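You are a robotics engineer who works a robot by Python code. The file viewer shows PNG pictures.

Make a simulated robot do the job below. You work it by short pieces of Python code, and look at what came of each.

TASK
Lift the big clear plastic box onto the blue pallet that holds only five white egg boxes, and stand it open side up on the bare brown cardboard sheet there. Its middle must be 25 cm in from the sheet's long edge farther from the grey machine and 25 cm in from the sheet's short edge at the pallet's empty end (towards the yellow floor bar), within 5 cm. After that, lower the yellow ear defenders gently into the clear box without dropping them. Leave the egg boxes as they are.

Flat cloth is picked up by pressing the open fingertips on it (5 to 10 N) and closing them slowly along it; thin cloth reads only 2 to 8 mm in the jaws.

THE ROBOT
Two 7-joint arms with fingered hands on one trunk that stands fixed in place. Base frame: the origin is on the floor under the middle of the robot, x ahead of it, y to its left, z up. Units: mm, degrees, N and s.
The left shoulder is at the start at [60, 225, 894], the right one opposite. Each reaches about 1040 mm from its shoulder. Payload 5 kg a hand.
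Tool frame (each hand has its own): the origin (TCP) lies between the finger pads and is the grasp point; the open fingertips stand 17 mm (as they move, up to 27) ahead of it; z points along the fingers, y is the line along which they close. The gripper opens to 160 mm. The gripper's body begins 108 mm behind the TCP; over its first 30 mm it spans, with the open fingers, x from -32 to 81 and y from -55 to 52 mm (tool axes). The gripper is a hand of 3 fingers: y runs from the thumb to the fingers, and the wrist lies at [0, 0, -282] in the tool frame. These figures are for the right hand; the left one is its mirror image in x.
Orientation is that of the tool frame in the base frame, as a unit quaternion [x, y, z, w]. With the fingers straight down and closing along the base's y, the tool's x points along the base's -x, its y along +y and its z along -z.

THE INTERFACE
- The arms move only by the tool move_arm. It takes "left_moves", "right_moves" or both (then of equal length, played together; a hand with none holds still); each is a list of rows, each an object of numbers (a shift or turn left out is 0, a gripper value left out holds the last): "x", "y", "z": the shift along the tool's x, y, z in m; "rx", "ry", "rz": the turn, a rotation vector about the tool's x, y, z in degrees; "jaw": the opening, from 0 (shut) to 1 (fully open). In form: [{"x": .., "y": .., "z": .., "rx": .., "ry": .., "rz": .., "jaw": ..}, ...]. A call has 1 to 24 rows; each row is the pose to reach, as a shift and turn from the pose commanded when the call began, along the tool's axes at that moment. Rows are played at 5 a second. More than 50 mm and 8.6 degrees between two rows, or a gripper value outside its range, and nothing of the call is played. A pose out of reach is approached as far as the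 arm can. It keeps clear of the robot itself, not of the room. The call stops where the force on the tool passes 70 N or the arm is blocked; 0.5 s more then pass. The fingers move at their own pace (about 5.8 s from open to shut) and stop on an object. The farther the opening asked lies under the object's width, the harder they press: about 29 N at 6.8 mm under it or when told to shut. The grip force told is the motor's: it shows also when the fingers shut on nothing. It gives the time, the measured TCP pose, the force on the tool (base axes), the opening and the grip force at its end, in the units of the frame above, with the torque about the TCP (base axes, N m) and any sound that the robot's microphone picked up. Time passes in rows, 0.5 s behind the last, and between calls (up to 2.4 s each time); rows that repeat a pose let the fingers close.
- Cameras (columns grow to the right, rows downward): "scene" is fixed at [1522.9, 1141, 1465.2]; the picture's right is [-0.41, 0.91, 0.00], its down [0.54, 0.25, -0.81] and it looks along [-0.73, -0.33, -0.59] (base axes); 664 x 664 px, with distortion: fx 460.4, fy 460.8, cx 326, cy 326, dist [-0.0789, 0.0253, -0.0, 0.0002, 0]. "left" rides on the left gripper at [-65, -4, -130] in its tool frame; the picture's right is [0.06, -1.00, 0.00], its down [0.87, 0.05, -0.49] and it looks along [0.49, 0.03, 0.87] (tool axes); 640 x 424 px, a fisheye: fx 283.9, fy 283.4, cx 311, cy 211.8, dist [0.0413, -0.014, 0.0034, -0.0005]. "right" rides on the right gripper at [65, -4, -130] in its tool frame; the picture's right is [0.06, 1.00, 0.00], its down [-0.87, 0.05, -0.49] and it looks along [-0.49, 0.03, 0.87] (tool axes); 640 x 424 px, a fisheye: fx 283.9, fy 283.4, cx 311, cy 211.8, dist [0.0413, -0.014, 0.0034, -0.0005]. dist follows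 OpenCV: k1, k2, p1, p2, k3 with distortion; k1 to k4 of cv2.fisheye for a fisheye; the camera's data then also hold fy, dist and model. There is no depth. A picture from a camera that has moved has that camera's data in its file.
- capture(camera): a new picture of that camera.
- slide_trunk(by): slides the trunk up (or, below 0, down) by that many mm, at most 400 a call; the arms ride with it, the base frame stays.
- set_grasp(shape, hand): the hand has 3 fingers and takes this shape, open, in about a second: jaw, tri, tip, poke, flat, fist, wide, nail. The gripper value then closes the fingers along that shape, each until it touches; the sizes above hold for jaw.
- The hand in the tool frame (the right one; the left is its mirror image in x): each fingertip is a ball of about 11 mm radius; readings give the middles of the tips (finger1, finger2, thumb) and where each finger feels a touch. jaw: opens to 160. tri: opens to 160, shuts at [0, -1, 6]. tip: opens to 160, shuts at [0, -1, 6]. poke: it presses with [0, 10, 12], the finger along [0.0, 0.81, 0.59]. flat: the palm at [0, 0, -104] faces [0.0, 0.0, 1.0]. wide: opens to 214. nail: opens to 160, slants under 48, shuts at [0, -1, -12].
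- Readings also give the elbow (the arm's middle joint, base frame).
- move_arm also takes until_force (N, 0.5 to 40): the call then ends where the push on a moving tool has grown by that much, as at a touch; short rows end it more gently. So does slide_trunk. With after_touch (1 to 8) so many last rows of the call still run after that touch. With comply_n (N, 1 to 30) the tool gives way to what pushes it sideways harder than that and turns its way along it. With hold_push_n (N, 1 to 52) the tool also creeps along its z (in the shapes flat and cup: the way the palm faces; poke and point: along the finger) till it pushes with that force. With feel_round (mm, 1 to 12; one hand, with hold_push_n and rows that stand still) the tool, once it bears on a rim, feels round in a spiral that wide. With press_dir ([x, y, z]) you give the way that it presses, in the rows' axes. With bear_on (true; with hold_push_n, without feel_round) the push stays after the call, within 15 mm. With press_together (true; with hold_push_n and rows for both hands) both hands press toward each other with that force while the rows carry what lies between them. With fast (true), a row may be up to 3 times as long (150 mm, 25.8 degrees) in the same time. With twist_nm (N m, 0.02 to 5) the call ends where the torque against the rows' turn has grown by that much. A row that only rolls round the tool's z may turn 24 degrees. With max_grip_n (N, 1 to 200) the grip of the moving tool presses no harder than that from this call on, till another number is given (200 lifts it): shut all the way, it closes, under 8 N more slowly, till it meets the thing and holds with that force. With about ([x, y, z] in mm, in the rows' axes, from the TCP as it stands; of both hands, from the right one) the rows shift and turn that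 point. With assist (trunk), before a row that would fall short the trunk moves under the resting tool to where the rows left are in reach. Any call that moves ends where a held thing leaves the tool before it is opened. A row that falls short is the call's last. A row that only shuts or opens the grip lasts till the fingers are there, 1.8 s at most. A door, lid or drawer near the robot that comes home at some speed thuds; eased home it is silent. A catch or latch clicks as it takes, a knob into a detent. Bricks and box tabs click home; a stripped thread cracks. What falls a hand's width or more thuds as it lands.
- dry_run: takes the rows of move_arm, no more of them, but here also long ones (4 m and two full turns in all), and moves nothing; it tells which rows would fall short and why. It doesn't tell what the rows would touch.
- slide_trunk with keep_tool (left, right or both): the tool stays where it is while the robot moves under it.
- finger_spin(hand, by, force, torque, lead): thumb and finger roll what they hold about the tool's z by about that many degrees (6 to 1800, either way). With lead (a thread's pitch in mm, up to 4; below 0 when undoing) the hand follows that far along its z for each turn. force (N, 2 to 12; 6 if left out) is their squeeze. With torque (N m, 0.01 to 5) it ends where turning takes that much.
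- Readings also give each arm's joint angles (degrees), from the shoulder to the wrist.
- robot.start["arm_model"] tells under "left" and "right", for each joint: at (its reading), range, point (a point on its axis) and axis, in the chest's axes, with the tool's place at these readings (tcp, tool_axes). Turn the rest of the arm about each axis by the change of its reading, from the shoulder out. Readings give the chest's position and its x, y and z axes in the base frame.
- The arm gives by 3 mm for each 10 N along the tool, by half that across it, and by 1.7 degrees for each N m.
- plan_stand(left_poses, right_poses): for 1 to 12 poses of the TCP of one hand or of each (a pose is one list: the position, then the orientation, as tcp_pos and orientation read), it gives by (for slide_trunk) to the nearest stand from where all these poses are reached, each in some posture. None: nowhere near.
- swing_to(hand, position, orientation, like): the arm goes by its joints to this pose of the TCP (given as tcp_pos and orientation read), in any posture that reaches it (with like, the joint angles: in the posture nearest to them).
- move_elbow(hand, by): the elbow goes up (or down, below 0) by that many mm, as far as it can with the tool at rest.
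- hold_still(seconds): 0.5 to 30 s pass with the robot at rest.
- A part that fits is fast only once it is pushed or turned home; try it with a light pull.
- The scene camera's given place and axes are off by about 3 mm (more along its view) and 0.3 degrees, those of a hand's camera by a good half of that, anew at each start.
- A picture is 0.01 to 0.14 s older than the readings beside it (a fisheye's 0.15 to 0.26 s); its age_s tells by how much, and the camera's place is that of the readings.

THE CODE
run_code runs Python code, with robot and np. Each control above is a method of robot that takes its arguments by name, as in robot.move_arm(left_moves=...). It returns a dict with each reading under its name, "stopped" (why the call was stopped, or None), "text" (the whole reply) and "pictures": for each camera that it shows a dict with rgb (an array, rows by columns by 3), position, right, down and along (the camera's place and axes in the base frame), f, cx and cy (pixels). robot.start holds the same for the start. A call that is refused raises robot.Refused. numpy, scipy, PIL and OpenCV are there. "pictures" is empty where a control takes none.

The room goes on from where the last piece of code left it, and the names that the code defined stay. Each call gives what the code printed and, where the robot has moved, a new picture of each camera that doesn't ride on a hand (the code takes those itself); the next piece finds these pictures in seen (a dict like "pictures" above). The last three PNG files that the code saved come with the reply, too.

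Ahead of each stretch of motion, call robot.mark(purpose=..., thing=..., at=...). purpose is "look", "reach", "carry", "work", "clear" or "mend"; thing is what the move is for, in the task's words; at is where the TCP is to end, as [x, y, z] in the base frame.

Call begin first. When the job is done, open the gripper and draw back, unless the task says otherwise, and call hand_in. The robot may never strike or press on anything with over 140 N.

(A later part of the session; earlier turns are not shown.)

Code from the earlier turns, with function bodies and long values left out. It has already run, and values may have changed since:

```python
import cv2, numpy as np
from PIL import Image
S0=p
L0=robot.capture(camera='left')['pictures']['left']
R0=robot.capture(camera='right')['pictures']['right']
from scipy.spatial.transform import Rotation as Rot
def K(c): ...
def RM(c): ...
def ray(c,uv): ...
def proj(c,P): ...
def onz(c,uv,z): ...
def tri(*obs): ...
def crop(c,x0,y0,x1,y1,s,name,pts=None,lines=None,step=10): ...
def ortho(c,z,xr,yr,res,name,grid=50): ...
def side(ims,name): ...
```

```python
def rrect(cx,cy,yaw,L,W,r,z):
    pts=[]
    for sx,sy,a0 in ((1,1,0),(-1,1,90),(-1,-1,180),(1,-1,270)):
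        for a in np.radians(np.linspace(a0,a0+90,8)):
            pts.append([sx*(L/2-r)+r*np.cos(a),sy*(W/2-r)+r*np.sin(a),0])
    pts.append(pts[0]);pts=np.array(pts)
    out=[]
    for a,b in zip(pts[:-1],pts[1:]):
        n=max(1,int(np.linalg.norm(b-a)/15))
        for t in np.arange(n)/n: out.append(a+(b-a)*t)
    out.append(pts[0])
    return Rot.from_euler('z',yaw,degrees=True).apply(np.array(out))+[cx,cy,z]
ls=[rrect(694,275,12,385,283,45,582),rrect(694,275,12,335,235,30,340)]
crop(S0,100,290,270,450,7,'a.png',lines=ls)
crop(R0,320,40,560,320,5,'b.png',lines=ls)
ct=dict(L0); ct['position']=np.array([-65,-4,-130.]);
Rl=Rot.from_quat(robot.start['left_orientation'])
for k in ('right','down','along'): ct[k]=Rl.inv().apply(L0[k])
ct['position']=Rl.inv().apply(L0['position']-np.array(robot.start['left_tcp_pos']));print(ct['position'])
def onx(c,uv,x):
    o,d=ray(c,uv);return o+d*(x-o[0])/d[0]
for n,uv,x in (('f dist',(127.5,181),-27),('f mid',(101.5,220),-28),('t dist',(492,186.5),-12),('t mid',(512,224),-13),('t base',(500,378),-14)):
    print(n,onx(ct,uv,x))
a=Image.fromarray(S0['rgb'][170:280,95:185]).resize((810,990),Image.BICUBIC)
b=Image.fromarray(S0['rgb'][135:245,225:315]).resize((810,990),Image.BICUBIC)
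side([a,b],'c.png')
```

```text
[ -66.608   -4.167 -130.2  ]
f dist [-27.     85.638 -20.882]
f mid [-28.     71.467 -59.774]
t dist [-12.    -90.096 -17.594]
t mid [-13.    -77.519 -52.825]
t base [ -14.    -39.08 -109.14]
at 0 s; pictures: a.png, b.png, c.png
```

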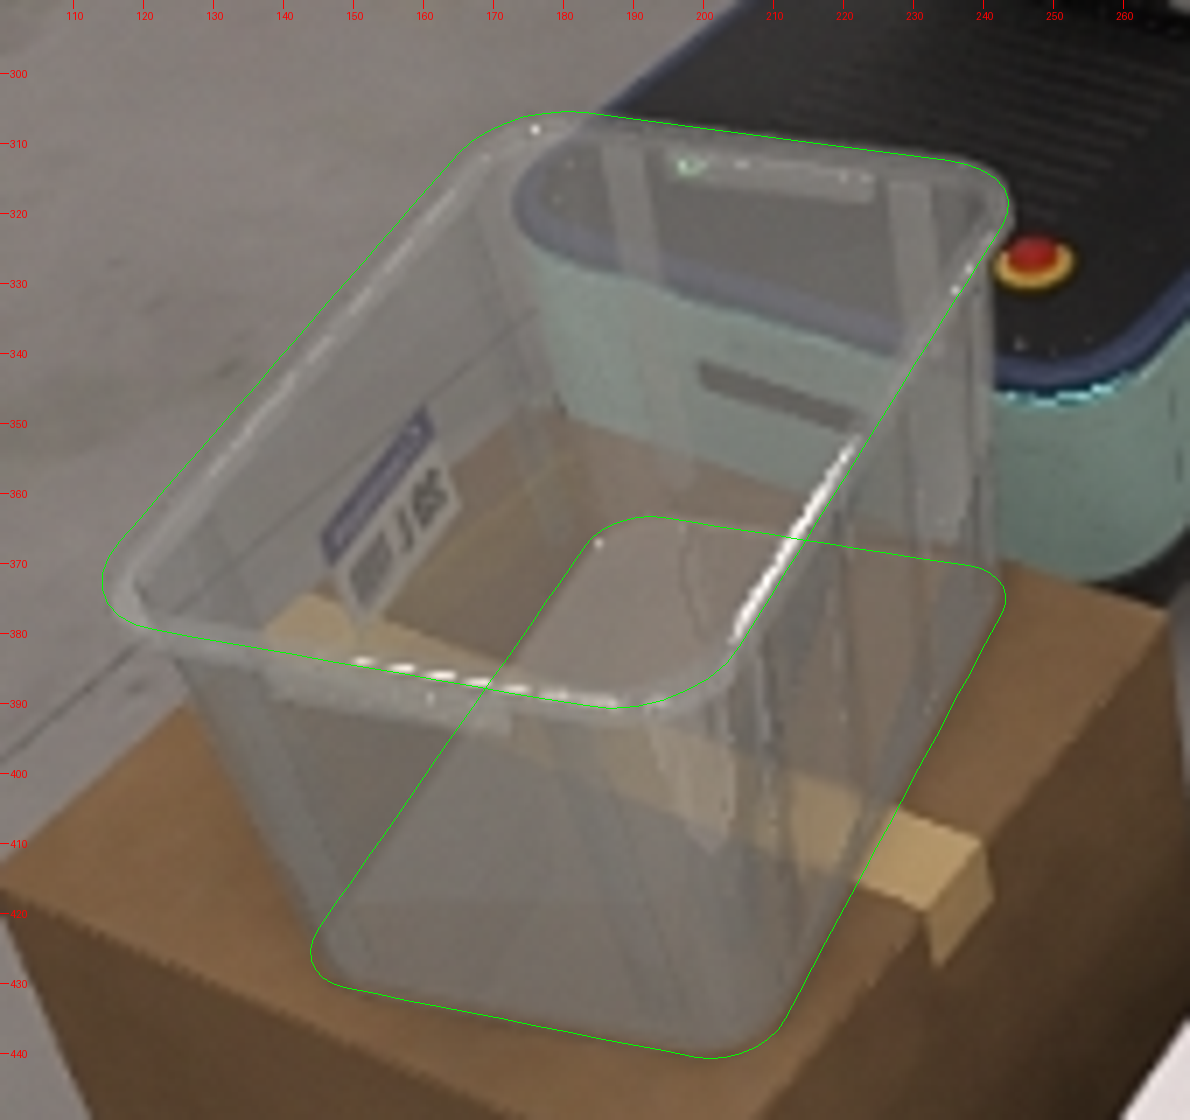

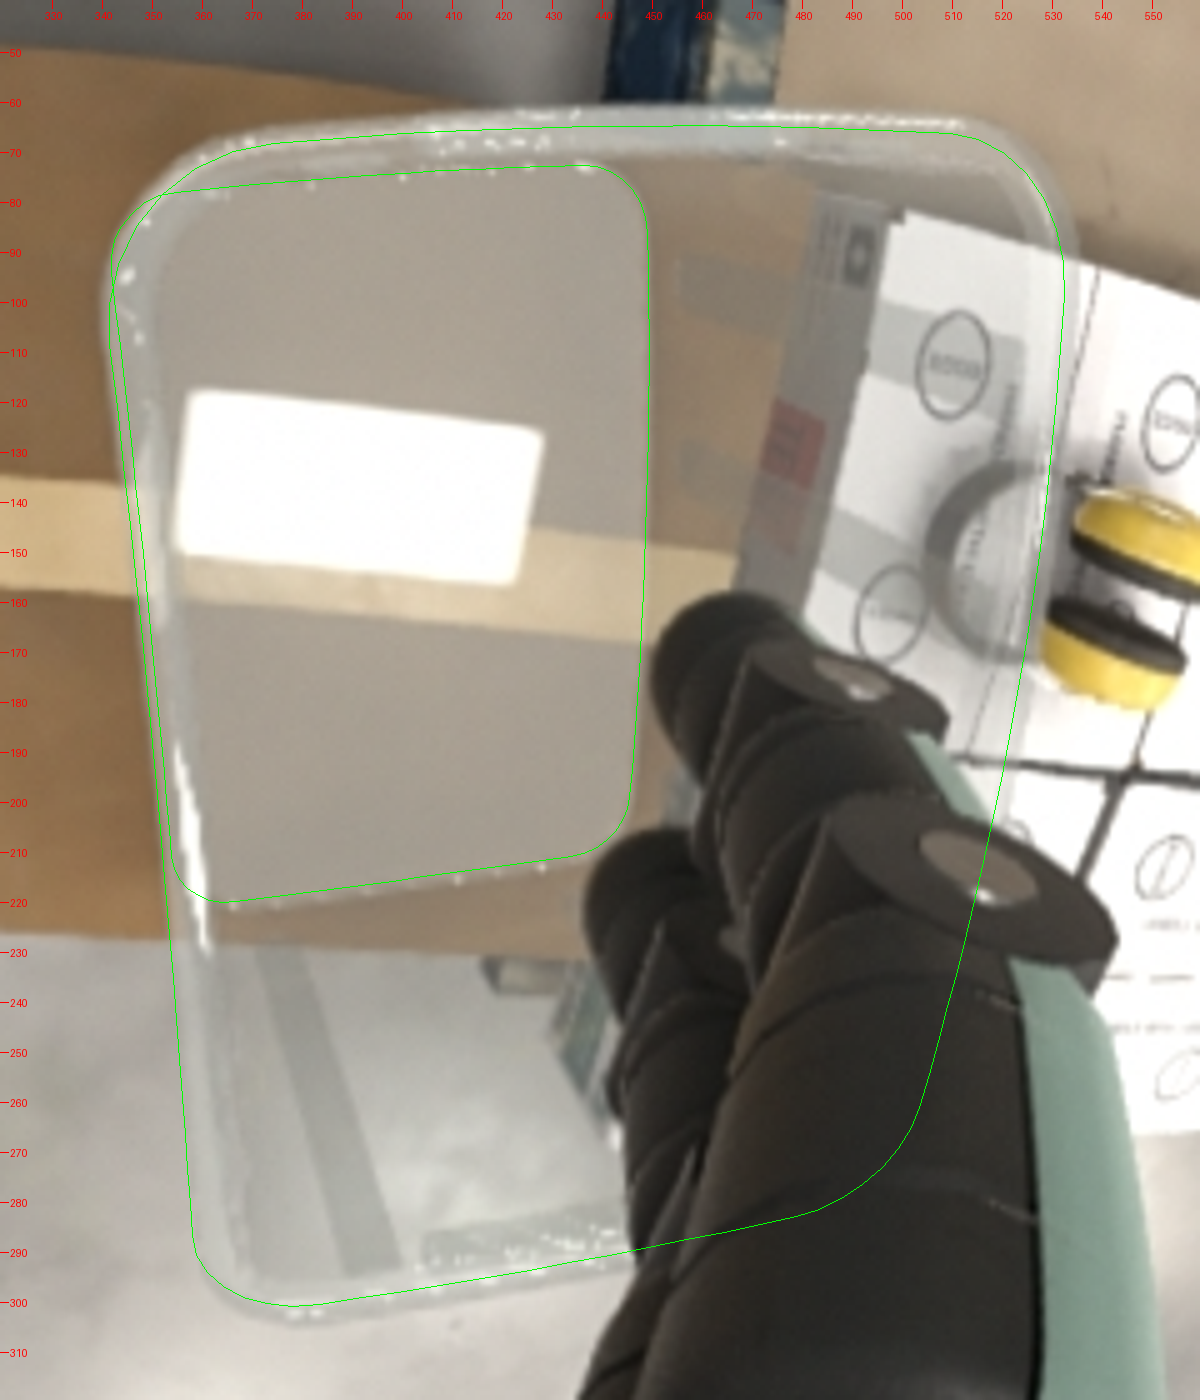

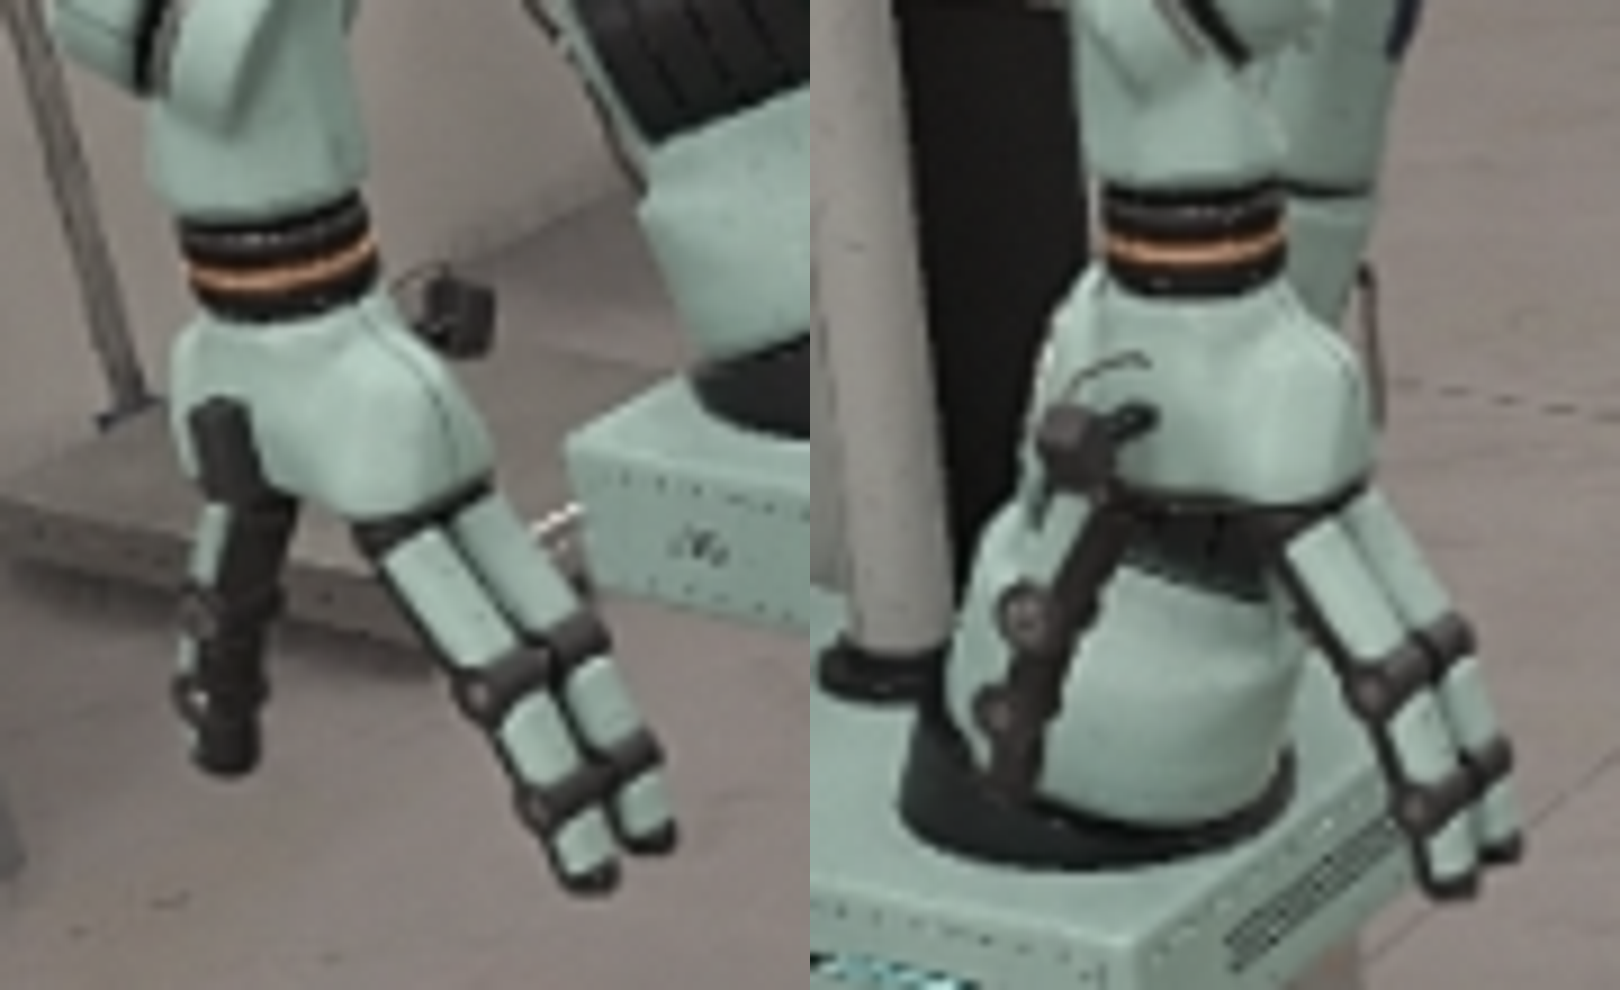

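```python
from scipy.spatial.transform import Slerp
from scipy.interpolate import CubicSpline, BPoly
Rd=Rot.from_quat([0,1,0,0])
def ori(yaw,lean=0,pitch=0): return Rot.from_euler('z',yaw,degrees=True)*Rot.from_euler('x',lean,degrees=True)*Rot.from_euler('y',pitch,degrees=True)*Rd
cmd={'p':np.array(robot.start['left_tcp_pos'],float),'R':Rot.from_quat(robot.start['left_orientation'])}
def rows_of(poses):
    out=[]
    for p,R,j in poses:
        d=cmd['R'].inv().apply(np.array(p)-cmd['p'])/1000; r=(cmd['R'].inv()*R).as_rotvec(degrees=True)
        row=dict(x=d[0],y=d[1],z=d[2],rx=r[0],ry=r[1],rz=r[2]); row={k:float(v) for k,v in row.items()}
        if j is not None: row['jaw']=float(j)
        out.append(row)
    return out
def ease(n,a=0.3,b=0.3):
    t=(np.arange(n)+.5)/n; v=np.minimum(1,np.minimum(t/a if a else 1,(1-t)/b if b else 1))*np.ones(n); v=np.sin(v*np.pi/2); return np.cumsum(v)/v.sum()
def path(ctrl,R1,n,jaw=None,a=.3,b=.3,rs=(0,1)):
    P=np.array([cmd['p']]+[np.array(c,float) for c in ctrl]); B=BPoly(P[:,None,:],[0,1]); u=np.linspace(0,1,400); Q=B(u)
    s=np.r_[0,np.cumsum(np.linalg.norm(np.diff(Q,axis=0),axis=1))]; sl=Slerp([0,1],Rot.concatenate([cmd['R'],R1]))
    return [(B(np.interp(e*s[-1],s,u)),sl(float(np.clip((e-rs[0])/(rs[1]-rs[0]),0,1))),jaw) for e in ease(n,a,b)]
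def steps(poses):
    ps=[cmd['p']]+[p for p,_,_ in poses];Rs=[cmd['R']]+[R for _,R,_ in poses]
    return max(np.linalg.norm(b-a) for a,b in zip(ps,ps[1:])),max(np.degrees((a.inv()*b).magnitude()) for a,b in zip(Rs,Rs[1:]))
def show(r):
    print('\n'.join(l for l in r['text'].split('\n') if not l.startswith('right_') and not l.startswith('chest axes')))
def go(poses,**kw):
    global last
    r=robot.move_arm(left_moves=rows_of(poses),**kw); last=r
    if r['stopped']: cmd['p']=np.array(r['left_tcp_pos'],float);cmd['R']=Rot.from_quat(r['left_orientation'])
    else: cmd['p']=np.array(poses[-1][0]);cmd['R']=poses[-1][1]
    show(r); print('stopped',r['stopped'],'cmd',cmd['p']); return r
def pose(p,R): return [float(v) for v in p]+[float(v) for v in R.as_quat()]
for n,ps in (('pick',[pose((668,399,500),ori(12,-8)),pose((668,415,640),ori(12,-20))]),('place',[pose((26,785,300),ori(90,-8)),pose((26,785,300),ori(90,-20))]),('ear25',[pose((660,740,300),ori(90,0,-25))]),('ear15',[pose((660,740,300),ori(90,0,-15))])):
    print(n,robot.plan_stand(left_poses=ps)['text'])
print(ori(90,0,-25).as_matrix())
Rg=ori(12,-8); G=np.array([668,399,500.]); zg=Rg.apply([0,0,1]); pre=G-zg*145
P1=path([pre-zg*150],Rg,1); P1=path([pre-zg*170,pre],Rg,14,jaw=0.45,rs=(0,.9)); print(pre,steps(P1))
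print(robot.dry_run(left_moves=rows_of(P1+[(G,Rg,.45)]))['text'])
side([ortho(c,303,(540,800),(580,860),0.45,None) for c in (S0,R0,L0)],'a.png')
```

```text
pick by: 0.0
place by: -200.0
ear25 by: None
ear15 by: None
[[-0.    -1.     0.   ]
 [-0.906  0.     0.423]
 [-0.423  0.    -0.906]]
[663.804 418.739 643.589] (np.float64(37.246589662704935), np.float64(1.4686823584172968))
every row is in reach
left fingertips at the last pose, as now bent (base frame): [[665.0, 490.0, 482.0], [636.0, 484.0, 482.0], [688.0, 310.0, 508.0]]
at 0 s; pictures: scene, a.png
```

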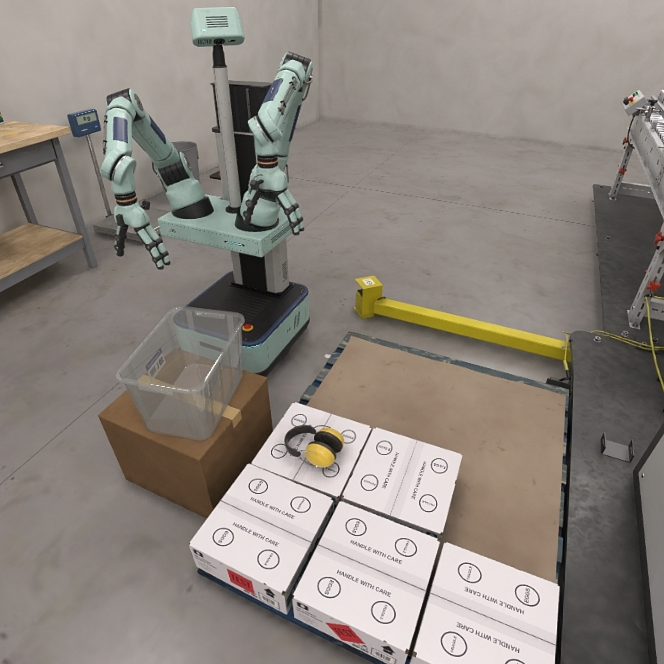

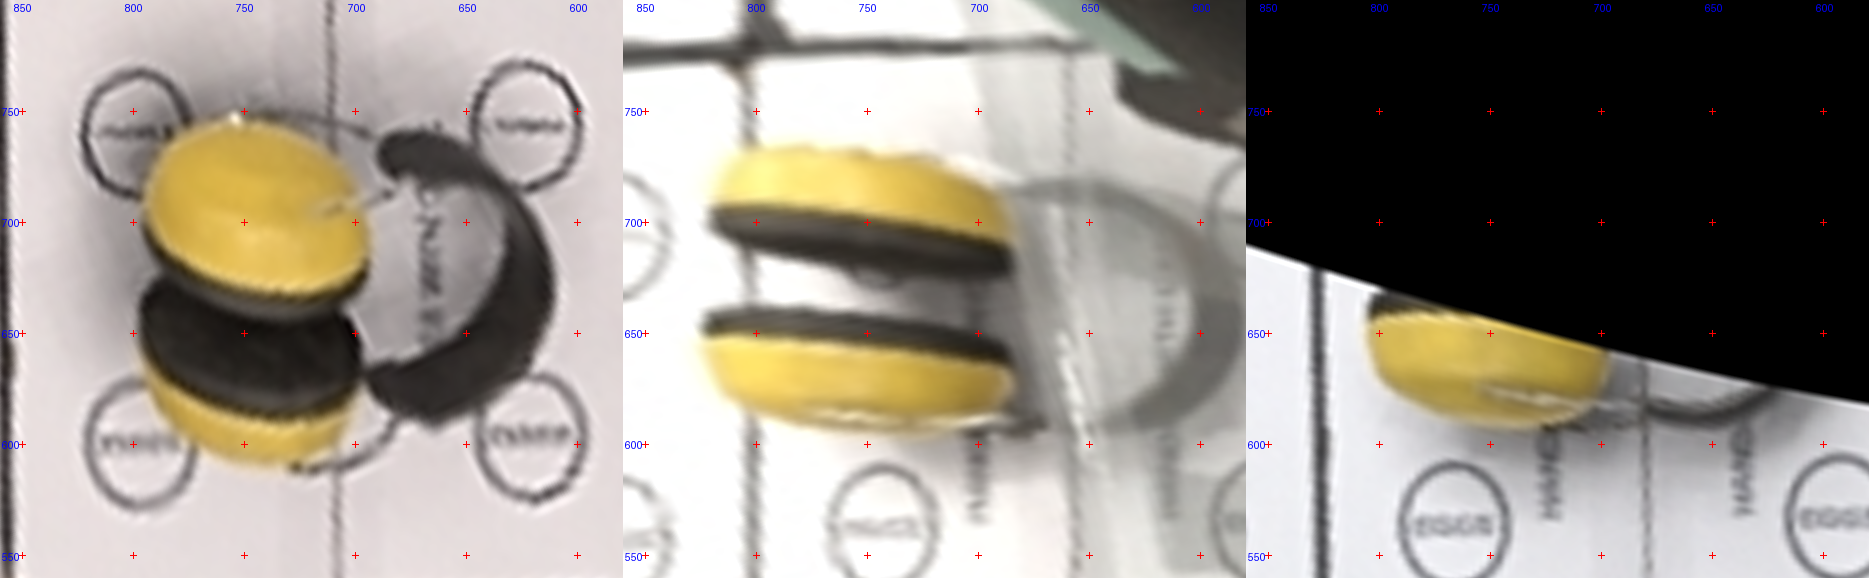

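```python
import time
t0=time.time()
for yaw in (85,-95):
    for pit in (15,25,35,45,55):
        pp=-pit if yaw>0 else pit
        print(yaw,pit,[robot.plan_stand(left_poses=[pose((670,745,305),ori(yaw,ln*np.sign(yaw),pp))])['text'] for ln in (0,-10,-20)])
print(time.time()-t0)
for pos in ((660,618,305),):
  for yaw in (-5,175):
    print(pos,yaw,[robot.plan_stand(left_poses=[pose(pos,ori(yaw,0,-pt*(1 if yaw<90 else -1)))])['text'] for pt in (0,10,20,30)])
```

```text
85 15 ['by: None', 'by: None', 'by: -200.0']
85 25 ['by: None', 'by: -200.0', 'by: -200.0']
85 35 ['by: -200.0', 'by: -200.0', 'by: -200.0']
85 45 ['by: -200.0', 'by: -200.0', 'by: -200.0']
85 55 ['by: -200.0', 'by: -200.0', 'by: -200.0']
-95 15 ['by: None', 'by: None', 'by: -200.0']
-95 25 ['by: None', 'by: -200.0', 'by: -200.0']
-95 35 ['by: -200.0', 'by: -200.0', 'by: -200.0']
-95 45 ['by: -200.0', 'by: -200.0', 'by: -200.0']
-95 55 ['by: -200.0', 'by: -200.0', 'by: -200.0']
1.7070369720458984
(660, 618, 305) -5 ['by: None', 'by: -200.0', 'by: -200.0', 'by: -200.0']
(660, 618, 305) 175 ['by: None', 'by: -200.0', 'by: -200.0', 'by: -200.0']
at 0 s; pictures: scene
```

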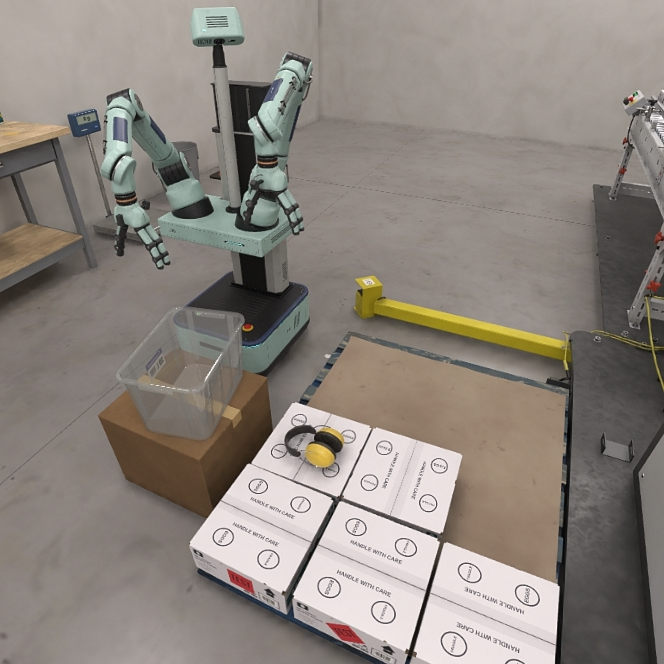

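```python
robot.mark(purpose='reach',thing='big clear plastic box',at=[668,399,500])
r=go(P1)
print(r['pictures'].keys())
L1=robot.capture(camera='left')['pictures']['left']
ls=[rrect(694,276,12,385,283,45,586),rrect(694,276,12,335,235,30,340)]
crop(L1,0,0,640,424,2,'a.png',lines=ls,step=40)
side([ortho(L1,z,(450,950),(70,470),0.55,None) for z in (585,340)],'b.png')
```

```text
t: 3.3
left_tcp_pos: [664.6, 418.8, 644.1]
left_orientation: [-0.104, 0.992, -0.071, 0.01]
left_force: [-0.7, 0.0, -0.6]
left_ft_torque: [-0.01, -0.03, -0.03]
left_gripper_width: 71.8
left_grasp_force: 0.1
left_shape: jaw
left_fingertips: [[-14.4, 46.2, 5.3], [14.6, 46.5, 6.4], [0.1, -47.9, 5.4]]
left_joint angles: [22.2, 44.6, 4.9, 77.2, -34.8, 63.1, 75.7]
left_elbow: [345.5, 420.9, 1101.0]
left joints allow a turn about the tool's z of: [260.0, -200.0]
trunk travel left (down, up): [-282.0, 308.0]
chest position: [-0.2, -0.4, 892.3]
stopped None cmd [663.804 418.739 643.589]
dict_keys([])
at 3 s; pictures: scene, a.png, b.png
```

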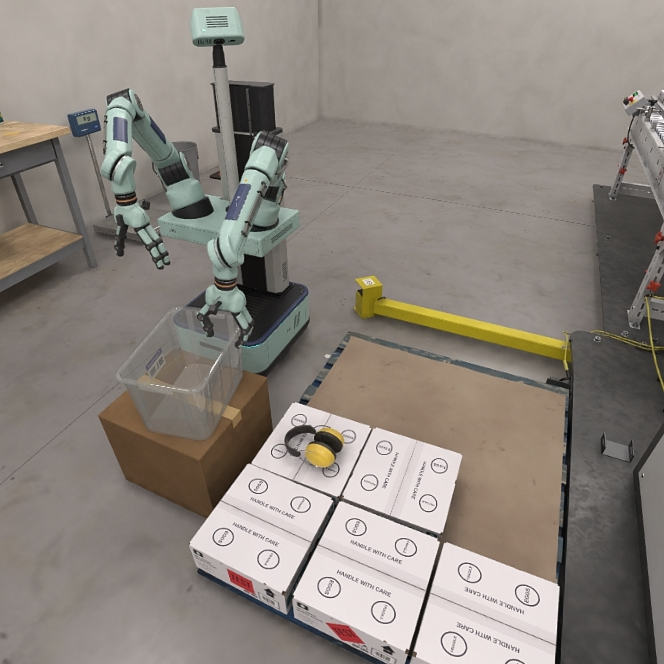

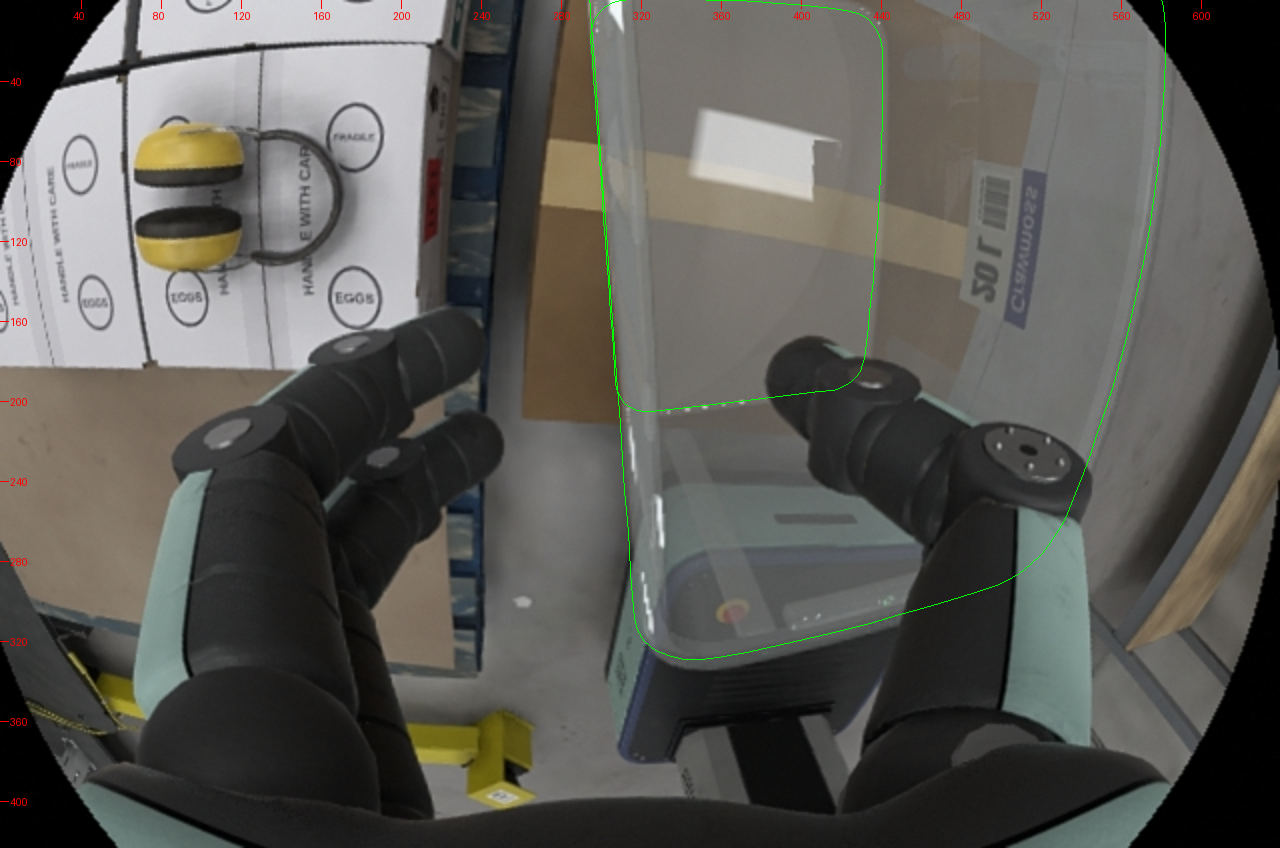

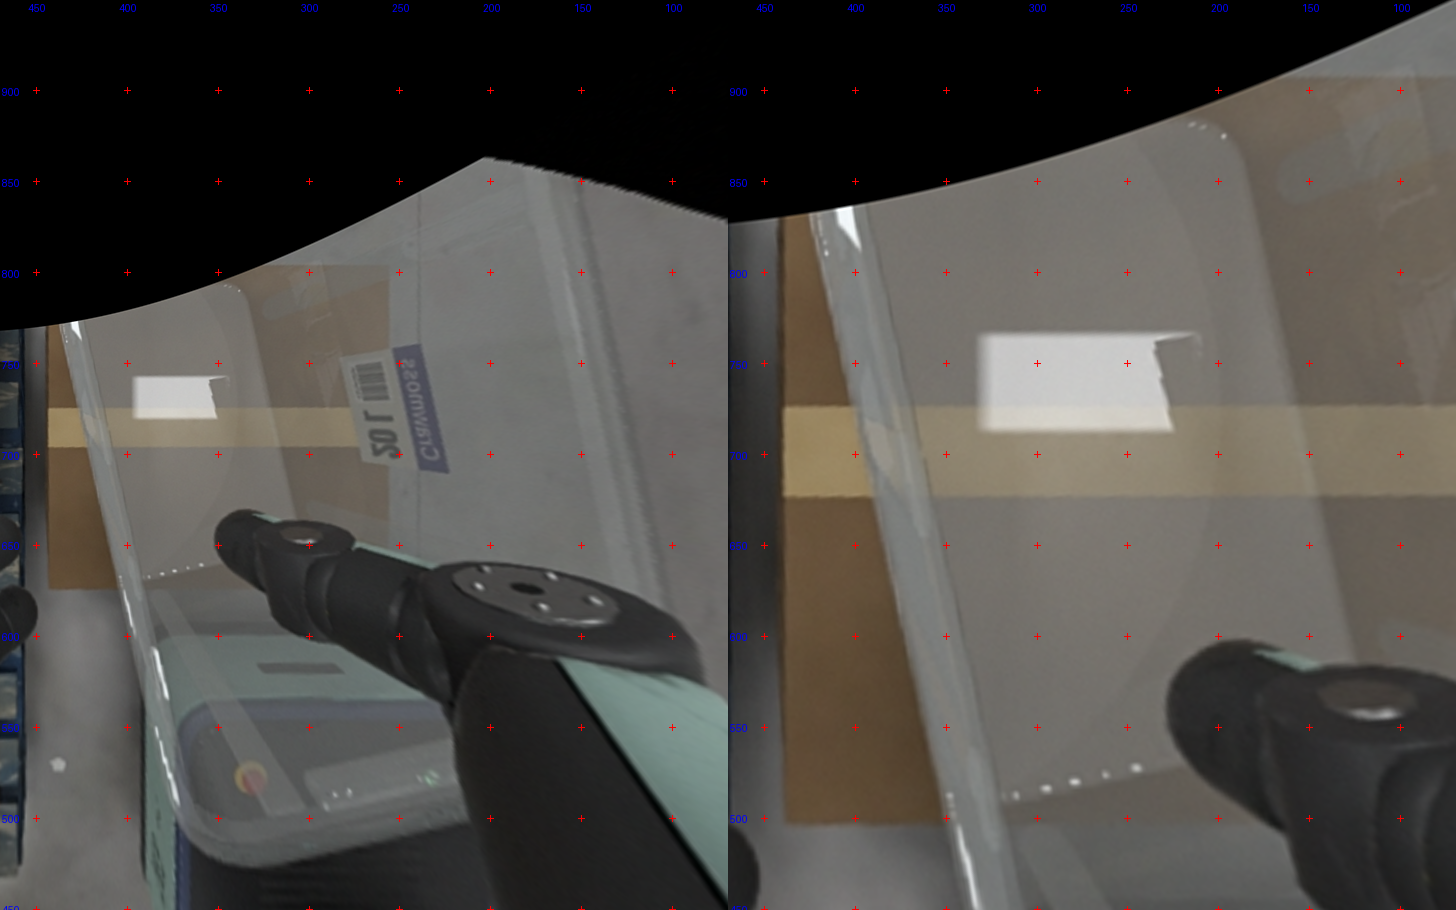

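```python
G=np.array([667.5,399,496.])
P=path([G],Rg,8,jaw=0.2)+[(G,Rg,0.0)]
print(steps(P))
r=go(P)
L2=robot.capture(camera='left')['pictures']['left']
R2=robot.capture(camera='right')['pictures']['right']
S2=robot.capture(camera='scene')['pictures']['scene']
crop(L2,0,0,640,424,2,'a.png',lines=ls,step=40)
crop(R2,300,20,620,340,3,'b.png',lines=ls,step=40)
crop(S2,100,270,280,450,6,'c.png',lines=ls)
```

```text
(np.float64(23.62086320007556), np.float64(2.257793998967126e-15))
t: 7.0
left_tcp_pos: [668.0, 398.9, 495.0]
left_orientation: [-0.104, 0.992, -0.071, 0.009]
left_force: [1.0, -0.7, 0.5]
left_ft_torque: [0.05, 0.0, 0.01]
left_gripper_width: 2.7
left_grasp_force: 28.4
left_shape: jaw
left_fingertips: [[-14.6, 8.3, 4.9], [15.4, 8.3, 5.5], [-0.5, -11.5, 3.7]]
left_touch: [[-15.1, 0.3, 6.1], [15.0, 0.2, 4.9], [0.2, -3.6, 3.4]]
left_joint angles: [24.3, 58.6, 4.1, 75.0, -34.0, 48.9, 81.8]
left_elbow: [391.3, 423.8, 1007.1]
left joints allow a turn about the tool's z of: [270.0, -160.0]
trunk travel left (down, up): [-282.0, 308.0]
chest position: [-0.0, -0.3, 892.1]
stopped None cmd [667.5 399.  496. ]
at 7 s; pictures: scene, a.png, b.png, c.png
```

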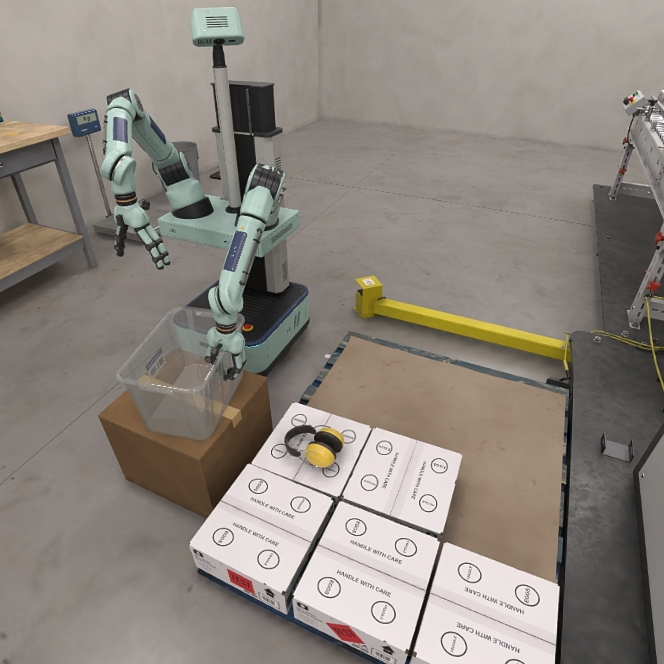

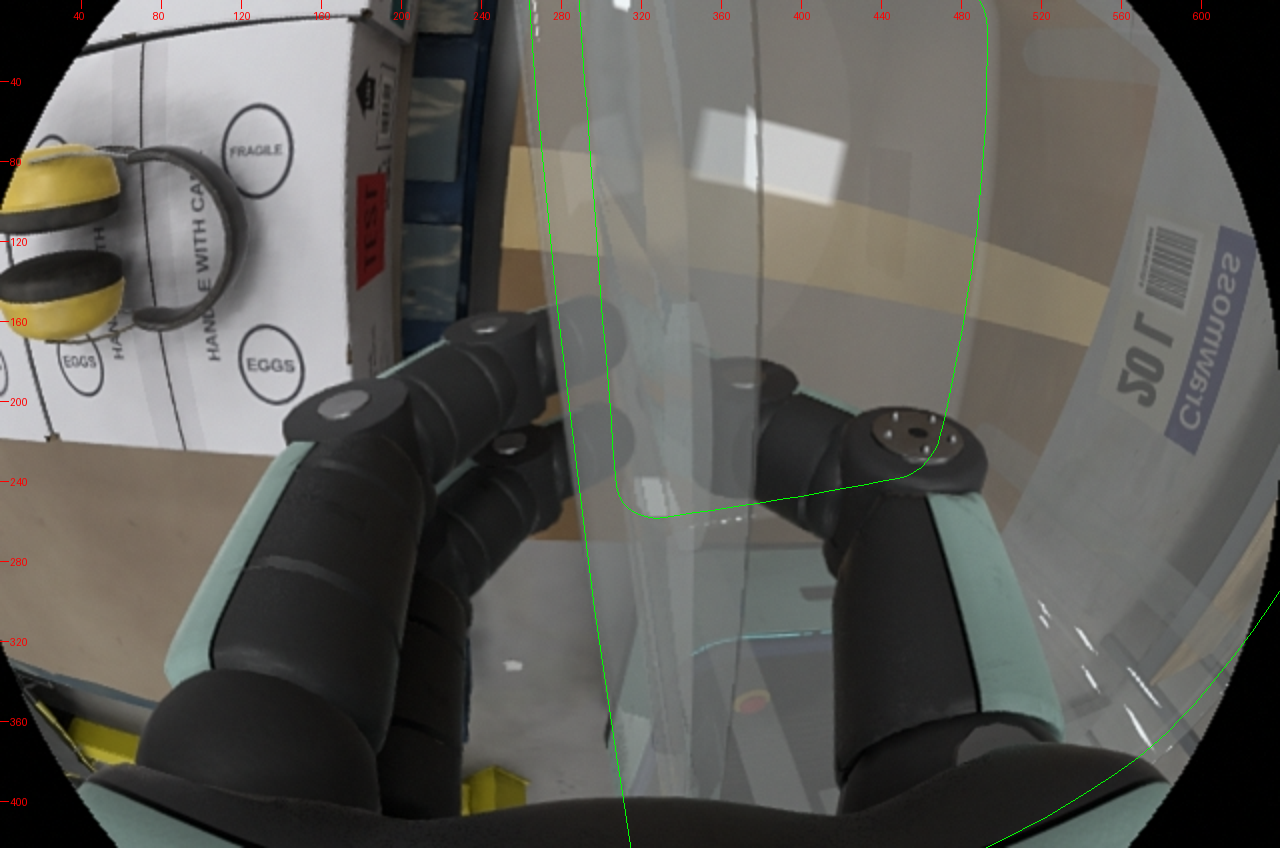

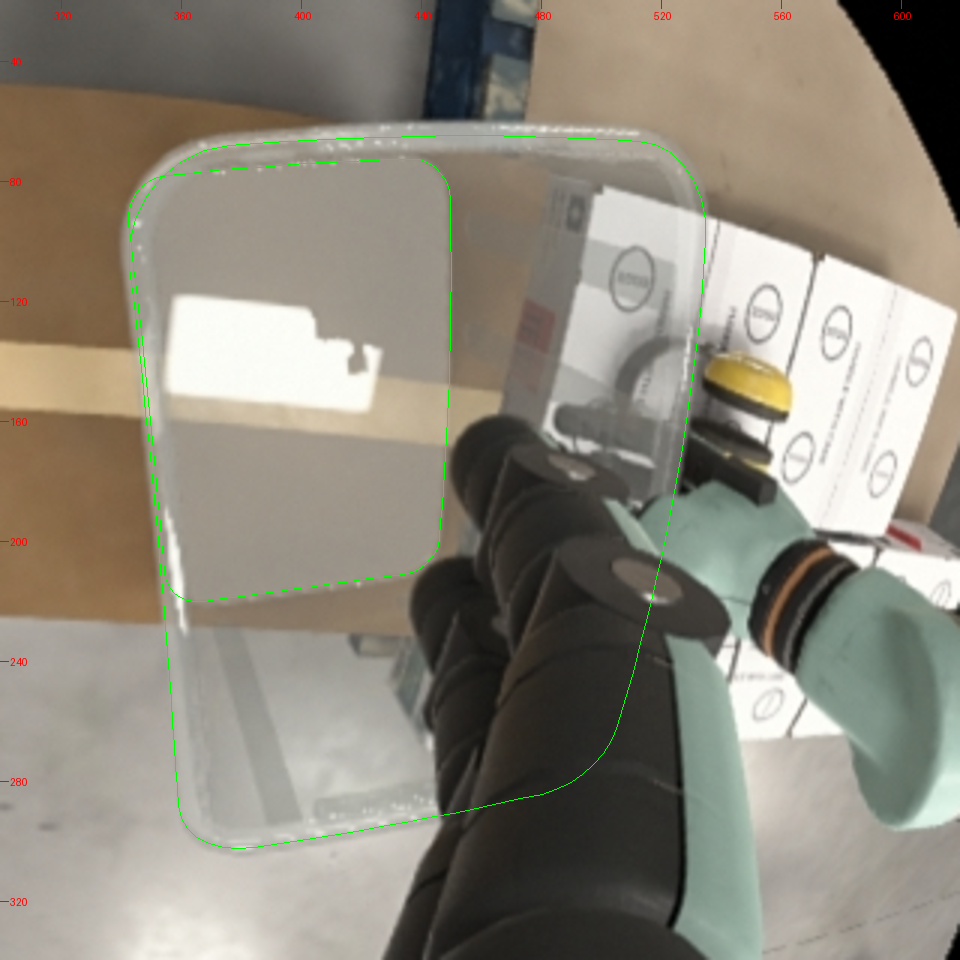

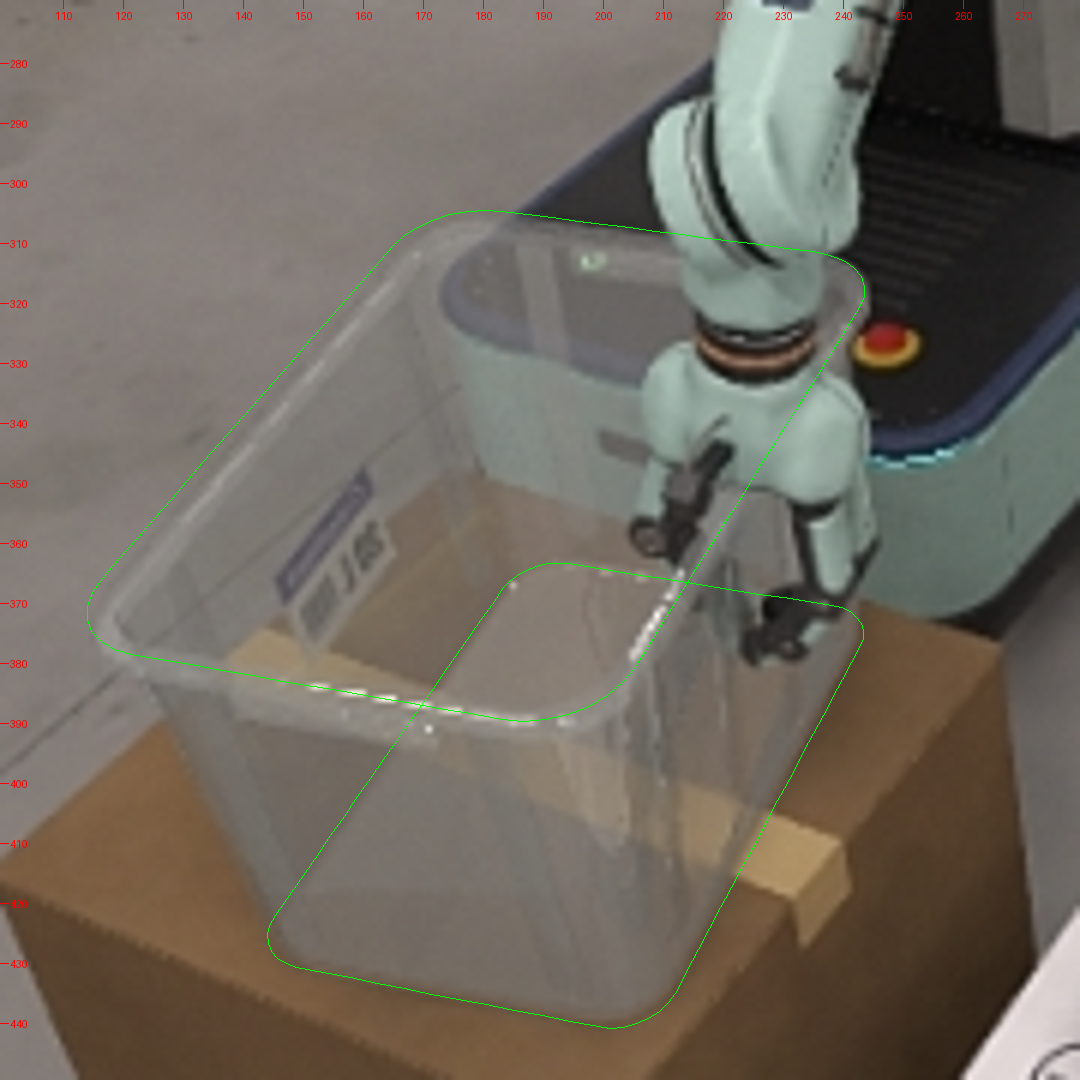

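```python
def toolcam(c,r):
    t=dict(c);Rl=Rot.from_quat(r['left_orientation'])
    for k in ('right','down','along'): t[k]=Rl.inv().apply(c[k])
    t['position']=Rl.inv().apply(c['position']-np.array(r['left_tcp_pos']));return t
ct2=toolcam(L2,last);print(ct2['position'])
for uv in [(417,290),(417,310),(417,330),(417,360),(417,385),(374,330),(372,350),(370,370),(368,390)]: print(uv,onx(ct2,uv,0))
print('mid',onx(ct2,(458,216),-13),'dist',onx(ct2,(371,189),-12),'base',onx(ct2,(500,378),-14))
```

```text
[ -65.861   -2.618 -130.661]
(417, 290) [  0.    -32.753 -68.636]
(417, 310) [  0.    -30.351 -76.945]
(417, 330) [  0.    -28.322 -84.289]
(417, 360) [  0.    -25.813 -93.958]
(417, 385) [   0.     -24.101 -101.102]
(374, 330) [  0.    -16.179 -82.653]
(372, 350) [  0.    -14.633 -89.243]
(370, 370) [  0.    -13.284 -95.244]
(368, 390) [   0.     -12.095 -100.782]
mid [-13.    -54.724 -45.92 ] dist [-12.    -26.038 -17.244] base [ -14.     -37.088 -109.851]
at 7 s; pictures: none, as the robot has not moved
```

```python
robot.mark(purpose='carry',thing='big clear plastic box',at=[26,785,296])
zs=[1,4,10,20,34,49,62,70]; ln=[-10,-13.5,-16.5,-18,-18,-18,-18,-18]
P=[(G+[0,0,z],ori(12,l),None) for z,l in zip(zs,ln)]
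r=go(P)
def caps():
    return [robot.capture(camera=c)['pictures'][c] for c in ('scene','left','right')]
S3,L3,R3=caps()
def boxlines(c,Rb):
    return [Rb.apply(rrect(0,0,0,388,284,45,245))+c,Rb.apply(rrect(0,0,0,335,235,30,1))+c]
ls=boxlines(np.array([693.5,275,339+68]),Rot.from_euler('z',12,degrees=True))
crop(L3,0,0,640,424,2,'a.png',lines=ls,step=40)
crop(R3,300,20,620,380,3,'b.png',lines=ls,step=40)
crop(S3,90,250,280,450,6,'c.png',lines=ls)
```

```text
t: 9.4
left_tcp_pos: [668.3, 399.3, 565.7]
left_orientation: [-0.105, 0.983, -0.151, 0.017]
left_force: [-0.7, 0.3, -9.5]
left_ft_torque: [1.03, 0.22, -0.03]
left_gripper_width: 2.2
left_grasp_force: 29.3
left_shape: jaw
left_fingertips: [[-14.6, 8.3, 4.9], [15.4, 8.3, 5.5], [-0.5, -11.5, 3.7]]
left_touch: [[-14.5, 1.6, 7.3], [14.7, 0.4, 7.1], [-0.8, -3.0, 2.0]]
left_joint angles: [30.3, 52.4, 11.2, 75.4, -28.7, 57.1, 71.0]
left_elbow: [357.9, 453.4, 1041.8]
left joints allow a turn about the tool's z of: [260.0, -190.0]
trunk travel left (down, up): [-282.0, 308.0]
chest position: [0.2, -0.2, 892.1]
stopped None cmd [667.5 399.  566. ]
at 9 s; pictures: scene, a.png, b.png, c.png
```

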